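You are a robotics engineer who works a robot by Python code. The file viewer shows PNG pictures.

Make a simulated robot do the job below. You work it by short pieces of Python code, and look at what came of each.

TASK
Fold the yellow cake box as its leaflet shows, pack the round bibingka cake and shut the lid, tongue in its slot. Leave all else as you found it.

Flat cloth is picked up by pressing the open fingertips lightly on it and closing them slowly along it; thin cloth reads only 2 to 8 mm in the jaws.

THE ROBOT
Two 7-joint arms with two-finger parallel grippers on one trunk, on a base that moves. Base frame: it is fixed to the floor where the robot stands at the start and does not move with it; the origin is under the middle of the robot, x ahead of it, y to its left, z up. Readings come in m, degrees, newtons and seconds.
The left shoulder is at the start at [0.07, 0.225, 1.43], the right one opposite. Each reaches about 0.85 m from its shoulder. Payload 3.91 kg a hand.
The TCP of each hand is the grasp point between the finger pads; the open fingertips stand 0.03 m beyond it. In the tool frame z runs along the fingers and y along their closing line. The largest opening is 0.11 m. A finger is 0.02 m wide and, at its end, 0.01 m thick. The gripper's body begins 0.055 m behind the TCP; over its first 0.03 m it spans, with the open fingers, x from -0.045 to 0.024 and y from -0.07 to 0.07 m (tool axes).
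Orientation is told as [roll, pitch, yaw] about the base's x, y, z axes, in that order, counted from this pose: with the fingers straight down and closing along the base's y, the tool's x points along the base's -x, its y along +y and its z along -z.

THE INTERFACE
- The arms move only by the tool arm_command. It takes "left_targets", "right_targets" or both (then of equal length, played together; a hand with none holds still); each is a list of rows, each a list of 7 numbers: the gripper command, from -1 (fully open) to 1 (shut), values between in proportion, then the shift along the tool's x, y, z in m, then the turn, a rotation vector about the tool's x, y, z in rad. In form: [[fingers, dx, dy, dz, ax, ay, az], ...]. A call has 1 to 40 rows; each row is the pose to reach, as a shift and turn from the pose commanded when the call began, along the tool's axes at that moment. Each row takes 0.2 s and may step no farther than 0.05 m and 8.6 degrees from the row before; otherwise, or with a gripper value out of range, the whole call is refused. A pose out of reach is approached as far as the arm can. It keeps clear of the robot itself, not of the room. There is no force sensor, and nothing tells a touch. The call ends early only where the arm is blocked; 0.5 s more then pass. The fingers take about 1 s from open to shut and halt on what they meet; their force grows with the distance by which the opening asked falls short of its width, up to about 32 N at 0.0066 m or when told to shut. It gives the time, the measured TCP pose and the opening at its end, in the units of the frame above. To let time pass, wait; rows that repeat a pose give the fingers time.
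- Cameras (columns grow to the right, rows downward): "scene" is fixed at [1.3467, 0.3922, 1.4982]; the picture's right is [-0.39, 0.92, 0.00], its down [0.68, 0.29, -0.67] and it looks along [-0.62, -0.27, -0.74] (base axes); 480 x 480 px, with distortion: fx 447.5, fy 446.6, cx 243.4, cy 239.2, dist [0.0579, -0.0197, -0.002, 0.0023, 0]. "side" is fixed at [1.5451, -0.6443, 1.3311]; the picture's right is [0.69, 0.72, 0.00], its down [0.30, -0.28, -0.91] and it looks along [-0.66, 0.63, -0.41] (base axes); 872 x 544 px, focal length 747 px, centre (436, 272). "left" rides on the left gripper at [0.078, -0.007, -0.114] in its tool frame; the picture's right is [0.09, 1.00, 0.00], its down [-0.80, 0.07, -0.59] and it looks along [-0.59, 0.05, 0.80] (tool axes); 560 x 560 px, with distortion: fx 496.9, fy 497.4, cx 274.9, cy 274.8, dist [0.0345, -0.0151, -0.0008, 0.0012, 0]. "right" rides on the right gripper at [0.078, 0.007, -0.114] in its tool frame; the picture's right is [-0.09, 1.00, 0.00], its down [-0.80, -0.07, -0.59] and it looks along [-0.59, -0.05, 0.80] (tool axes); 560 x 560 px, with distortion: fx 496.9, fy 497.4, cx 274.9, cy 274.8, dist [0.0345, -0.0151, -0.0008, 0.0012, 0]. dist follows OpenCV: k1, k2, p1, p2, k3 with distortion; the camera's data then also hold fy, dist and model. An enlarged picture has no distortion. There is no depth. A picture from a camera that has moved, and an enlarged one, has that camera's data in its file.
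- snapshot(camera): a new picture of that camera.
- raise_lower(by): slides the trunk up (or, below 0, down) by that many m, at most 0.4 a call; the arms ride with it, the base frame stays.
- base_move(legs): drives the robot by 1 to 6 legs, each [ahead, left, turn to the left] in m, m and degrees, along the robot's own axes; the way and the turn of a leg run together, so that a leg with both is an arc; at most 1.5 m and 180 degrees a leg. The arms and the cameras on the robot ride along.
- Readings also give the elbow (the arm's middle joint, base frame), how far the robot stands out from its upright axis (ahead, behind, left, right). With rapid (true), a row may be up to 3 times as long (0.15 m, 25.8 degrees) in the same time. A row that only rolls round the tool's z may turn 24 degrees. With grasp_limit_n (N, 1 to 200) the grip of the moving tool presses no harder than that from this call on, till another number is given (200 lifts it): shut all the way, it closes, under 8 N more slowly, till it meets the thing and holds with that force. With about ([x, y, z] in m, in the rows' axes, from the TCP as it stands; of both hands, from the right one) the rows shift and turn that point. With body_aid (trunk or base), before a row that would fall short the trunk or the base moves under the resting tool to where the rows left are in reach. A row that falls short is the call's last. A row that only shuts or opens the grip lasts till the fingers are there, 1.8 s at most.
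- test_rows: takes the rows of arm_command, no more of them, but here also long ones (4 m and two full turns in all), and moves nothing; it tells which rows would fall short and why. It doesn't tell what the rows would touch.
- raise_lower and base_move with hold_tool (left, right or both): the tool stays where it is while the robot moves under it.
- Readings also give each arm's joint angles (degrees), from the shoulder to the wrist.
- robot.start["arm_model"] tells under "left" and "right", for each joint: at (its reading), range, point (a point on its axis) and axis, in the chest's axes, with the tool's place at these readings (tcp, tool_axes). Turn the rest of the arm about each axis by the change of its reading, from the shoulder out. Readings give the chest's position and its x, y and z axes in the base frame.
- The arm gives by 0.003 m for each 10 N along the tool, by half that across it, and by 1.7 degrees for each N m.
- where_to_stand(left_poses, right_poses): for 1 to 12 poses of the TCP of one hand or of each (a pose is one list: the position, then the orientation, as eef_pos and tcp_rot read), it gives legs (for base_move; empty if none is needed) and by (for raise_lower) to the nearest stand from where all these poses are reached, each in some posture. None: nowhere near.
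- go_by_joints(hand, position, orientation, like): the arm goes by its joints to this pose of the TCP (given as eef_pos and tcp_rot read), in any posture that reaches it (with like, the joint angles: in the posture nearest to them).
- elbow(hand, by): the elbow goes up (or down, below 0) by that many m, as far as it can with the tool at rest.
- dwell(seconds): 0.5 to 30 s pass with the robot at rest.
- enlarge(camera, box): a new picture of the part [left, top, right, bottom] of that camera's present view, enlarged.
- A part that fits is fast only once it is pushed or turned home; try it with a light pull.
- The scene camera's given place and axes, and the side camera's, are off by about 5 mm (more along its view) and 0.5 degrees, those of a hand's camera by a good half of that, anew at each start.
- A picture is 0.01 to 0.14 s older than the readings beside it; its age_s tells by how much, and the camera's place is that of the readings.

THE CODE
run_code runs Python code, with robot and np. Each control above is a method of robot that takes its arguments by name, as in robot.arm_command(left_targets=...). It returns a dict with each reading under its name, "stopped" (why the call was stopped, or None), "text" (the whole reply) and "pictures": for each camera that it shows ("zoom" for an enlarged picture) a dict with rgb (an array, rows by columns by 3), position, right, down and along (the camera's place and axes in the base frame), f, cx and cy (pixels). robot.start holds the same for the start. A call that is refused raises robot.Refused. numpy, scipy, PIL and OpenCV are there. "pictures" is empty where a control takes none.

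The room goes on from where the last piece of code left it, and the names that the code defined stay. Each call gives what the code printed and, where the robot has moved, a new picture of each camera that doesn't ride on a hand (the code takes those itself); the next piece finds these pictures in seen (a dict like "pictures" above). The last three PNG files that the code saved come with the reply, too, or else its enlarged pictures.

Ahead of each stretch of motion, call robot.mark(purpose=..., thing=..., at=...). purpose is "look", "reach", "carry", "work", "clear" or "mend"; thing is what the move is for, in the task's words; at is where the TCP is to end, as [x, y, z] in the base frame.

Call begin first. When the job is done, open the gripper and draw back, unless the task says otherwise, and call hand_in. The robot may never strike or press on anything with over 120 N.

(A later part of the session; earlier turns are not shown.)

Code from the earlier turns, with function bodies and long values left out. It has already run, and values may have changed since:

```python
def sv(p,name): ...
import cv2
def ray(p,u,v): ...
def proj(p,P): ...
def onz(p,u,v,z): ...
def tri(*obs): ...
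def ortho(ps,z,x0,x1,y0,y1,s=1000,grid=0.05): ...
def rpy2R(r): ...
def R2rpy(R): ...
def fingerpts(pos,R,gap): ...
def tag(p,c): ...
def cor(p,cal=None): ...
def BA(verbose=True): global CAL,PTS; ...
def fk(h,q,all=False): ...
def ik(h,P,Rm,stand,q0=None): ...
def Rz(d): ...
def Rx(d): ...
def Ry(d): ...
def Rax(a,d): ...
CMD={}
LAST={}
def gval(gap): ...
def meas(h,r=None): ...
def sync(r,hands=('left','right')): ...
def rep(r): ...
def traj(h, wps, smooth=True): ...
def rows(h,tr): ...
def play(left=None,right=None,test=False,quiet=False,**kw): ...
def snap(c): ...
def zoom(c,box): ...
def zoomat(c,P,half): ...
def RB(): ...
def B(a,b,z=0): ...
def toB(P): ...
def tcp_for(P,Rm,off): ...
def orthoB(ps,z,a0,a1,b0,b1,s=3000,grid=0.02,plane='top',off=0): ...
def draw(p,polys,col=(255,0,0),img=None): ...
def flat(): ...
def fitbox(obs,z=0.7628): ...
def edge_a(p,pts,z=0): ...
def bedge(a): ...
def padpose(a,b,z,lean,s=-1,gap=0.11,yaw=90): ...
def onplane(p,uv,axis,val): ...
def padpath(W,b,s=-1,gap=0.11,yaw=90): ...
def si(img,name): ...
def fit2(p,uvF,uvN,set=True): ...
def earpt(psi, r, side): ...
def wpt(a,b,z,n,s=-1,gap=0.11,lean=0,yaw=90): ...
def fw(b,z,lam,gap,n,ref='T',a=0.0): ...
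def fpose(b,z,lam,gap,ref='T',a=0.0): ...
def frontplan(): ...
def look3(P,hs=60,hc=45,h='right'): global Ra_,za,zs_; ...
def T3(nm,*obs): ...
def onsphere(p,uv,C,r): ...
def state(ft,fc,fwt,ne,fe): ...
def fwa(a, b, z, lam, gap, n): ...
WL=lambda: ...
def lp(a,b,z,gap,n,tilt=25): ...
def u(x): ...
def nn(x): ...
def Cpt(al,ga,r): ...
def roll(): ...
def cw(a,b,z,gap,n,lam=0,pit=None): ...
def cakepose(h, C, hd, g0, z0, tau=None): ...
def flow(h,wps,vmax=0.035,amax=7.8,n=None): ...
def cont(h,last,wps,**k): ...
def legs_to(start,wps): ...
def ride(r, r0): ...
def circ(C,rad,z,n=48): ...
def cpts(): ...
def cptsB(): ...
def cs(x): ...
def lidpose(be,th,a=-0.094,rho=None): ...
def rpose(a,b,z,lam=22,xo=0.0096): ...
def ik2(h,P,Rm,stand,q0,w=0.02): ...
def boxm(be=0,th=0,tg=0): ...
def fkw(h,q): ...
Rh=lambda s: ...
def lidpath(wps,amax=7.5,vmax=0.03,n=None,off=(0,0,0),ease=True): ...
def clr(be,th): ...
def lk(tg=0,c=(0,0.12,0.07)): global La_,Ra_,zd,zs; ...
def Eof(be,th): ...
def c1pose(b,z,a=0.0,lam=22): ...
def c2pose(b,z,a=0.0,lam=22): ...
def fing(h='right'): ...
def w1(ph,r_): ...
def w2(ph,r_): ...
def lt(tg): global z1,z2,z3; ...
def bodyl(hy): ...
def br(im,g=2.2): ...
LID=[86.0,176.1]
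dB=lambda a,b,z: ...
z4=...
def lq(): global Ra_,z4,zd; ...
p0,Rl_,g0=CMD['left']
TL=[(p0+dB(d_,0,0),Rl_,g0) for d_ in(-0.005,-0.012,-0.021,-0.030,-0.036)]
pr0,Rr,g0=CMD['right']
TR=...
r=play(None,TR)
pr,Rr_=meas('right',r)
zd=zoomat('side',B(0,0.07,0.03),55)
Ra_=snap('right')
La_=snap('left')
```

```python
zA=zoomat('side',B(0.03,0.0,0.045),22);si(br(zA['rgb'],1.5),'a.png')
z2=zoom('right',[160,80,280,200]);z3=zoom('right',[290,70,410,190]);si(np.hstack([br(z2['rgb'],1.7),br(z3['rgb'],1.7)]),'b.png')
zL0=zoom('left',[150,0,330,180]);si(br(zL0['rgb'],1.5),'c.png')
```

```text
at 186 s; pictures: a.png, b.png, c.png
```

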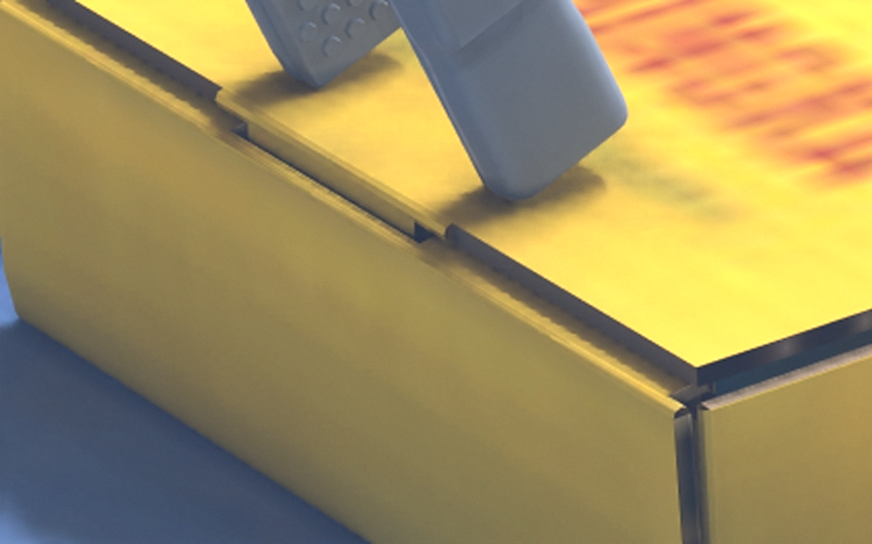

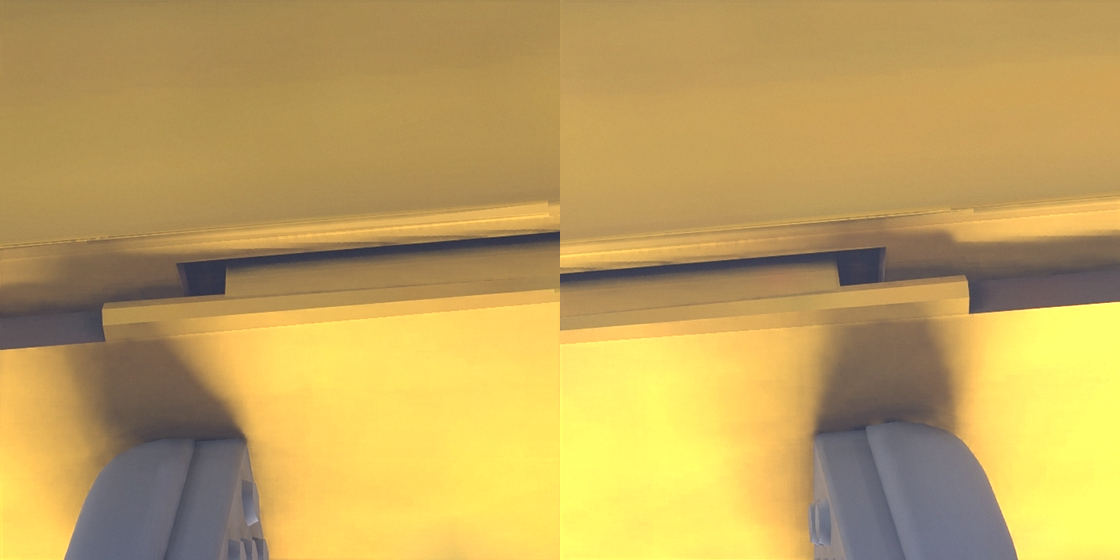

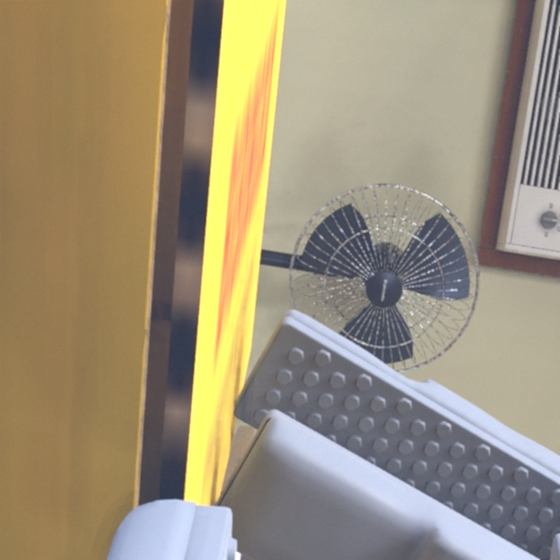

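```python
pr0,Rr,g0=CMD['right']
TR=[(pr0+dB(0,0,dz),Rr,g0) for dz in(-0.0015,-0.0025)]
r=play(None,TR)
pr,Rr_=meas('right',r);print('c1',toB(pr+Rr_@np.array([0.0096,0,0.03])))
zB=zoomat('side',B(0.03,0.0,0.045),22);si(br(zB['rgb'],1.5),'a.png')
zL1=zoom('left',[150,0,330,180]);si(np.hstack([br(zL0['rgb'],1.5),br(zL1['rgb'],1.5)]),'b.png')
```

```text
t 186.8 stopped None base [0.0588, -0.1468, 14.8] chest z 1.2399
  left [0.4327 0.0152 0.838 ] [90.0, -3.8, -91.9] gap 0.0294 dev mm [-0.3  0.5  2.4] deg [ 0.1 -0.   0.1] q [-17, 27, -53, 101, 43, 14, -71]
  right [ 0.5729 -0.0265  0.8451] [0.1, -22.4, 88.0] gap 0.0398 dev mm [-0.7  0.9  4.4] deg [0.4 0.1 0. ] q [74, 25, -94, 81, -55, -5, 68]
  | right joints allow a turn about the tool's z of: [130.0, -270.0]
c1 [0.0032 0.0111 0.0509]
at 187 s; pictures: scene, side, a.png, b.png
```

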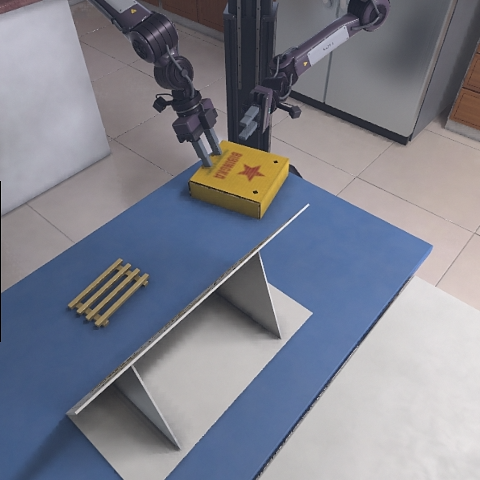

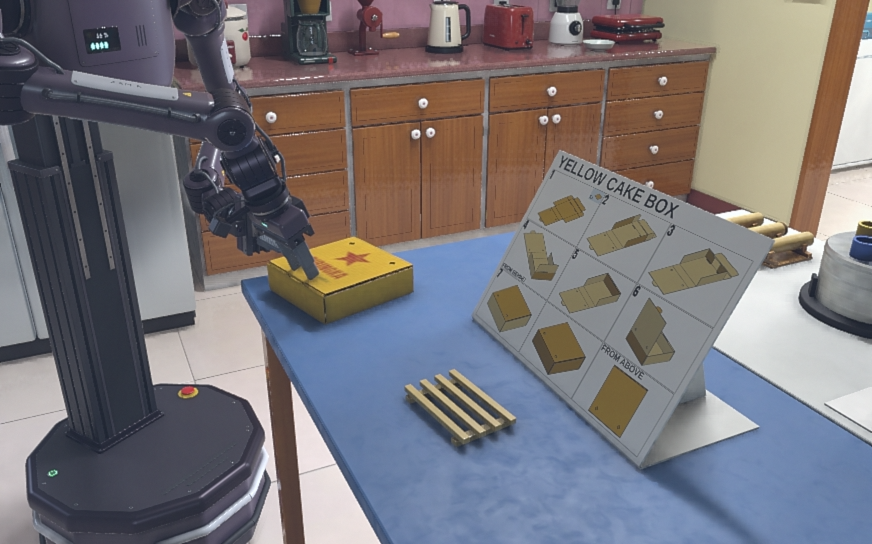

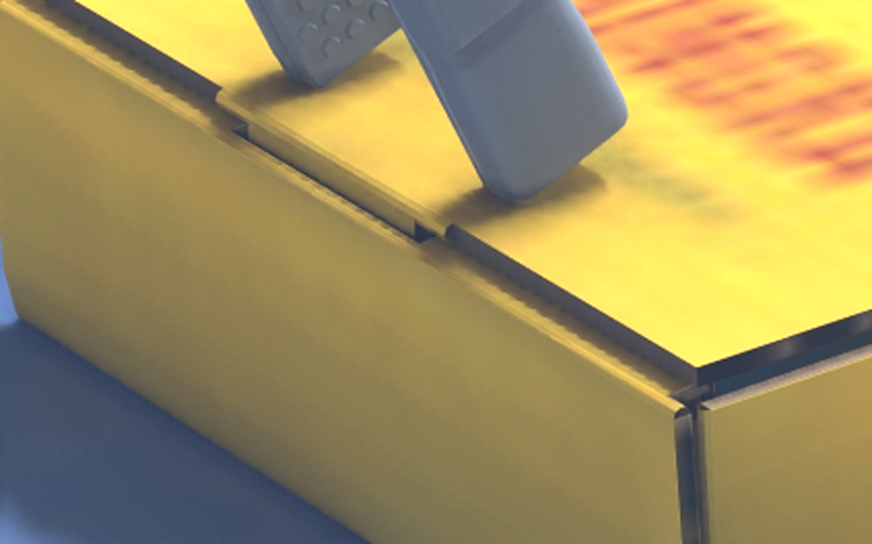

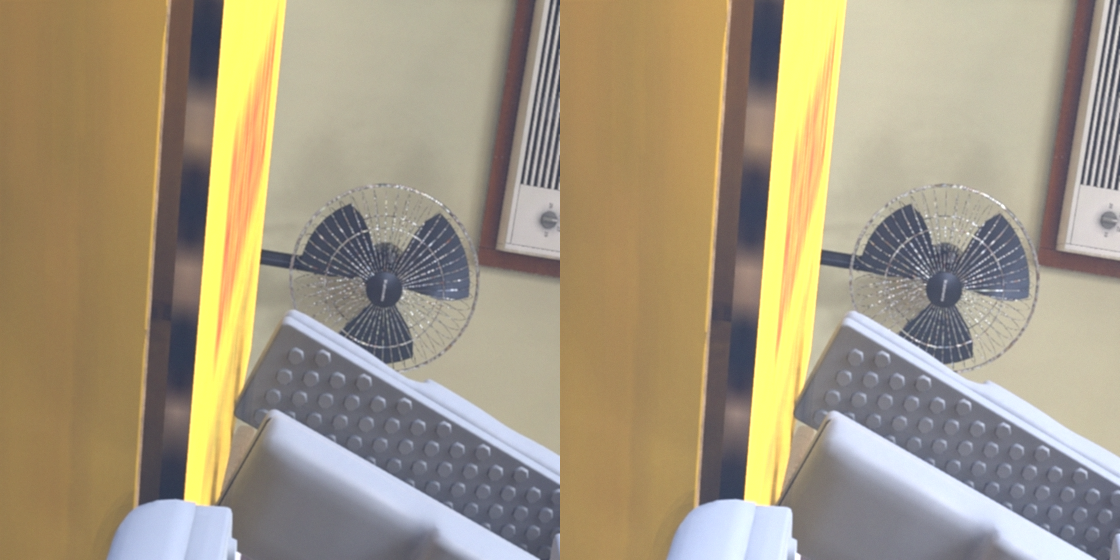

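```python
pr0,Rr,g0=CMD['right'];p0,Rl_,gl=CMD['left']
TR=traj('right',[(pr0+dB(0,0,0.016),None,g0,2),(pr0+dB(-0.02,-0.05,0.115),None,0.11,6)])
TL=traj('left',[(p0+dB(-0.012,0.003,0.012),None,gl,2),(p0+dB(-0.04,0.04,0.07),None,0.11,6)])
t=play(TL,TR,test=True)
if 'every row' in t['text']:
    robot.mark(purpose='clear',thing='cake box',at=[float(v) for v in TR[-1][0]])
    r=play(TL,TR)
    zC=zoomat('side',B(0.03,0.0,0.045),22);si(np.vstack([br(zB['rgb'],1.5)[60:440],br(zC['rgb'],1.5)[60:440]]),'a.png')
    zd=zoomat('side',B(0,0.08,0.03),55);sv(zd,'b.png')
    zs=zoomat('scene',B(0,0.09,0.03),58);Ra_=snap('right');si(np.hstack([Ra_['rgb'],np.pad(zs['rgb'],((0,80),(0,0),(0,0)))]),'c.png')
```

```text
TEST every row is in reach
t 188.9 stopped None base [0.0588, -0.1468, 14.8] chest z 1.2414
  left [0.3965 0.0562 0.9047] [90.0, -3.7, -92.1] gap 0.1098 dev mm [ 2.1  0.2 -0.9] deg [ 0.2 -0.  -0.1] q [-24, 42, -51, 119, 46, 9, -71]
  right [ 0.5521 -0.076   0.9556] [0.2, -22.0, 87.8] gap 0.11 dev mm [ 0.3  0.7 -0.1] deg [ 0.   0.2 -0.1] q [82, 38, -87, 101, -68, -2, 77]
  | left joints allow a turn about the tool's z of: [110.0, -260.0]
  | right joints allow a turn about the tool's z of: [100.0, -270.0]
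at 189 s; pictures: scene, side, a.png, b.png, c.png
```

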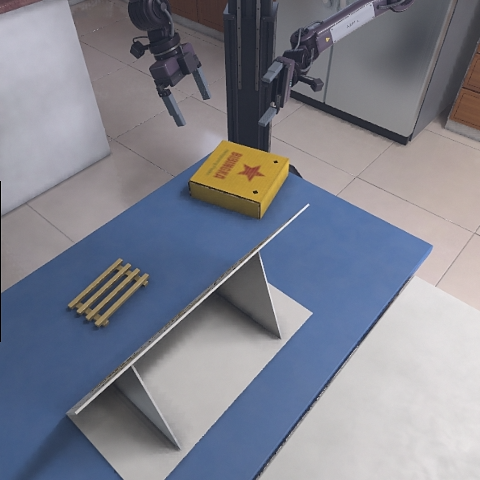

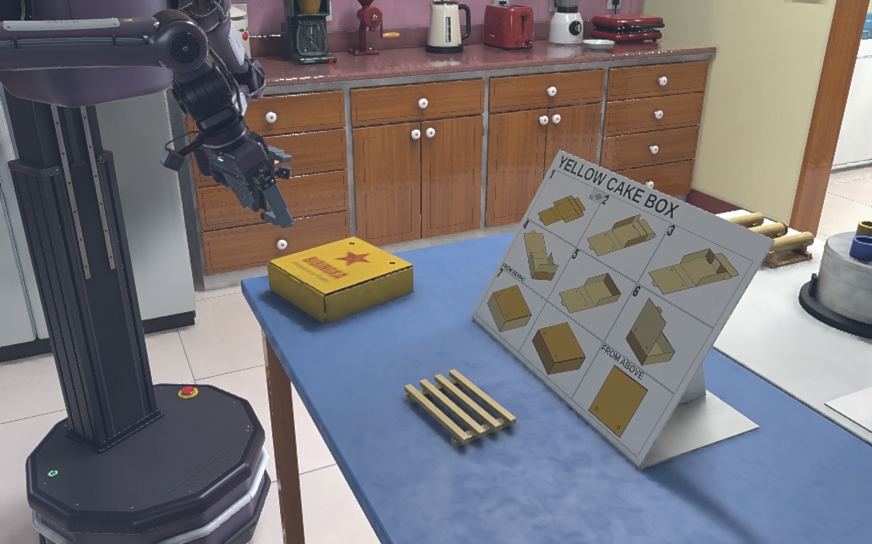

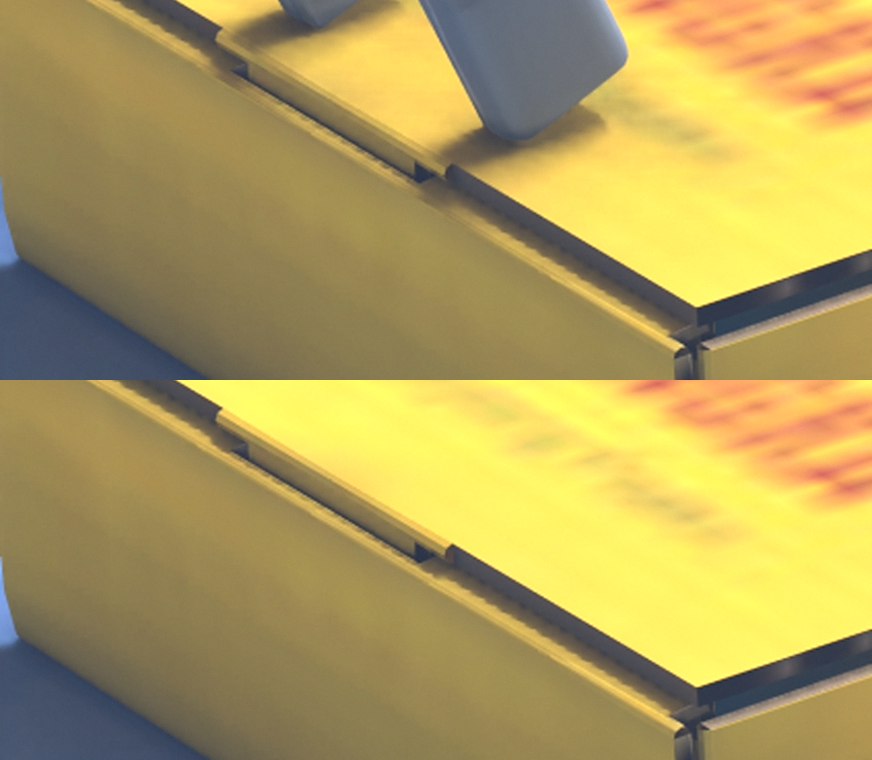

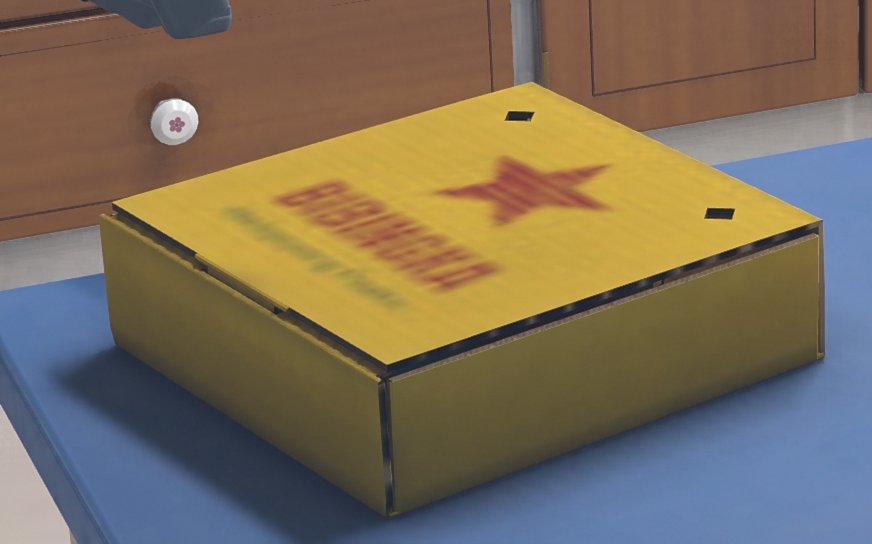

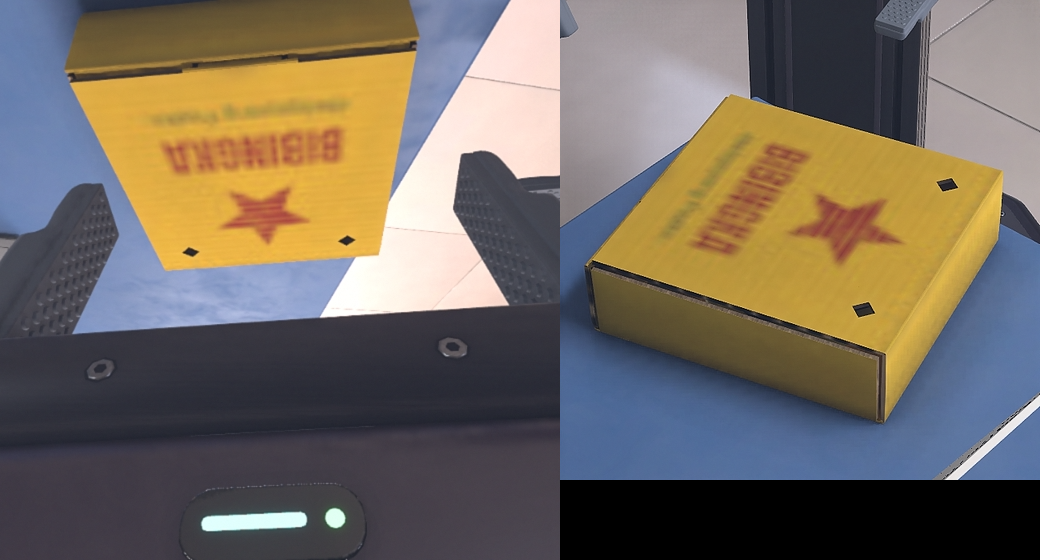

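```python
r=robot.dwell(seconds=3)
zD=zoomat('side',B(0.03,0.0,0.045),22)
g=lambda z:cv2.GaussianBlur(z['rgb'].astype(np.float32).mean(2),(0,0),1.5)[250:450,500:860]
print('shift px',cv2.phaseCorrelate(g(zC),g(zD)))
si(np.vstack([br(zC['rgb'],1.5)[60:440],br(zD['rgb'],1.5)[60:440]]),'a.png')
La_=snap('left');sv(La_,'b.png')
```

```text
shift px ((-0.005902713606701582, 0.006601251298860689), 0.9758593431313832)
at 192 s; pictures: scene, side, a.png, b.png
```

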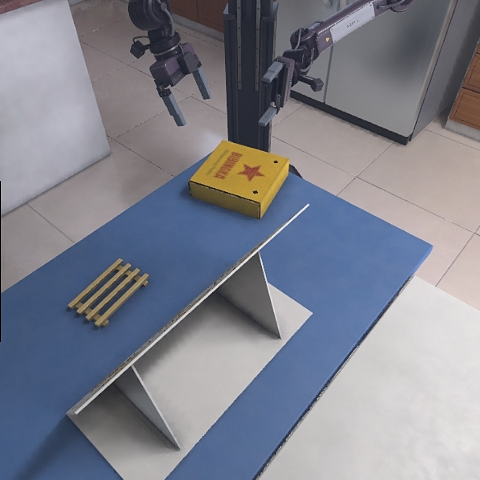

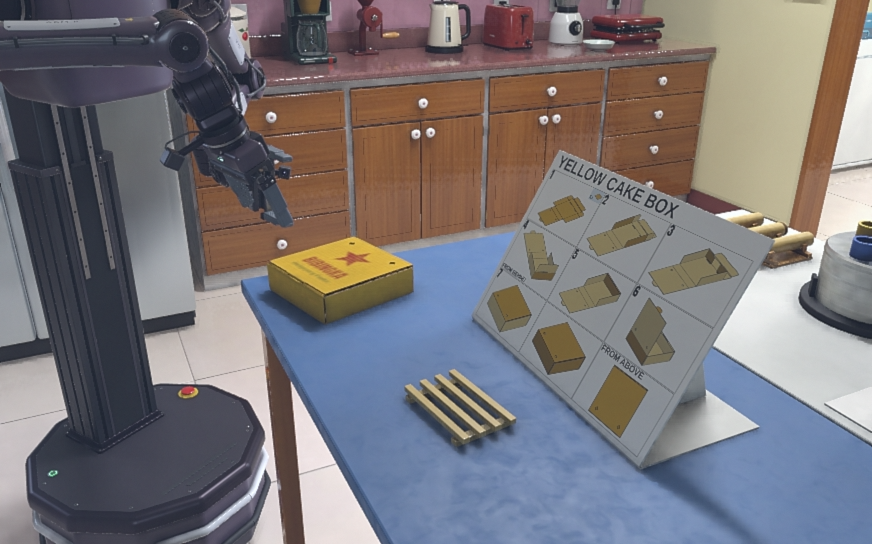

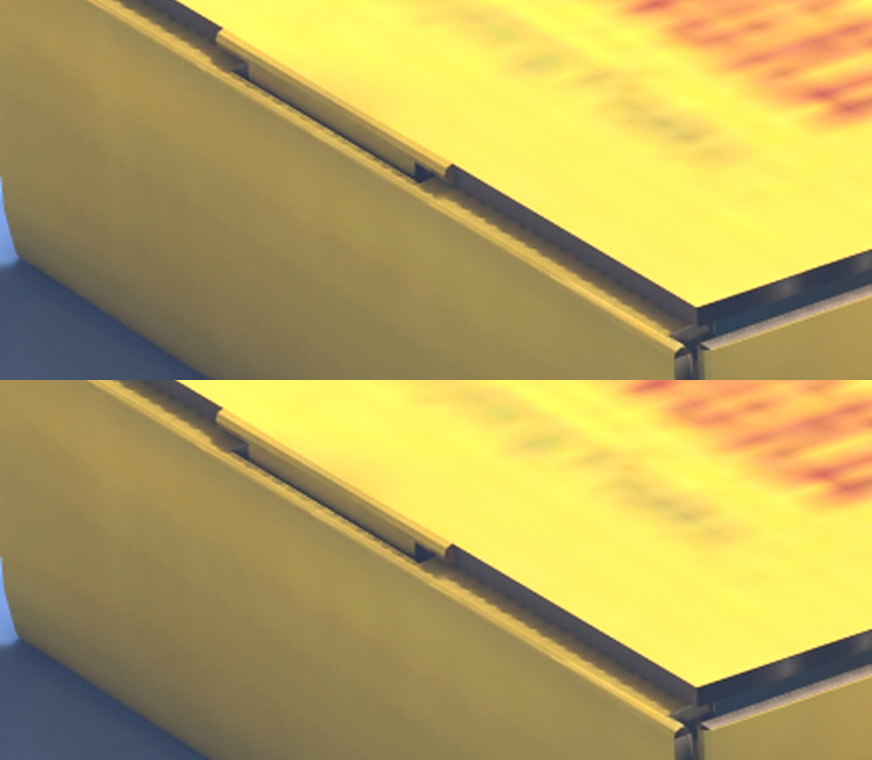

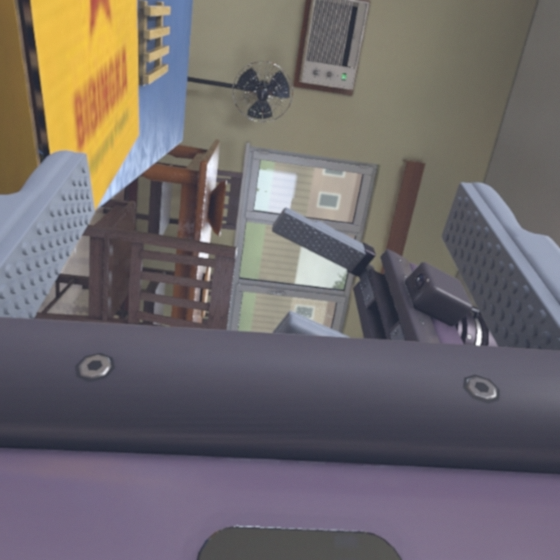

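Request:
hand_in()

```text
Handed in.
```

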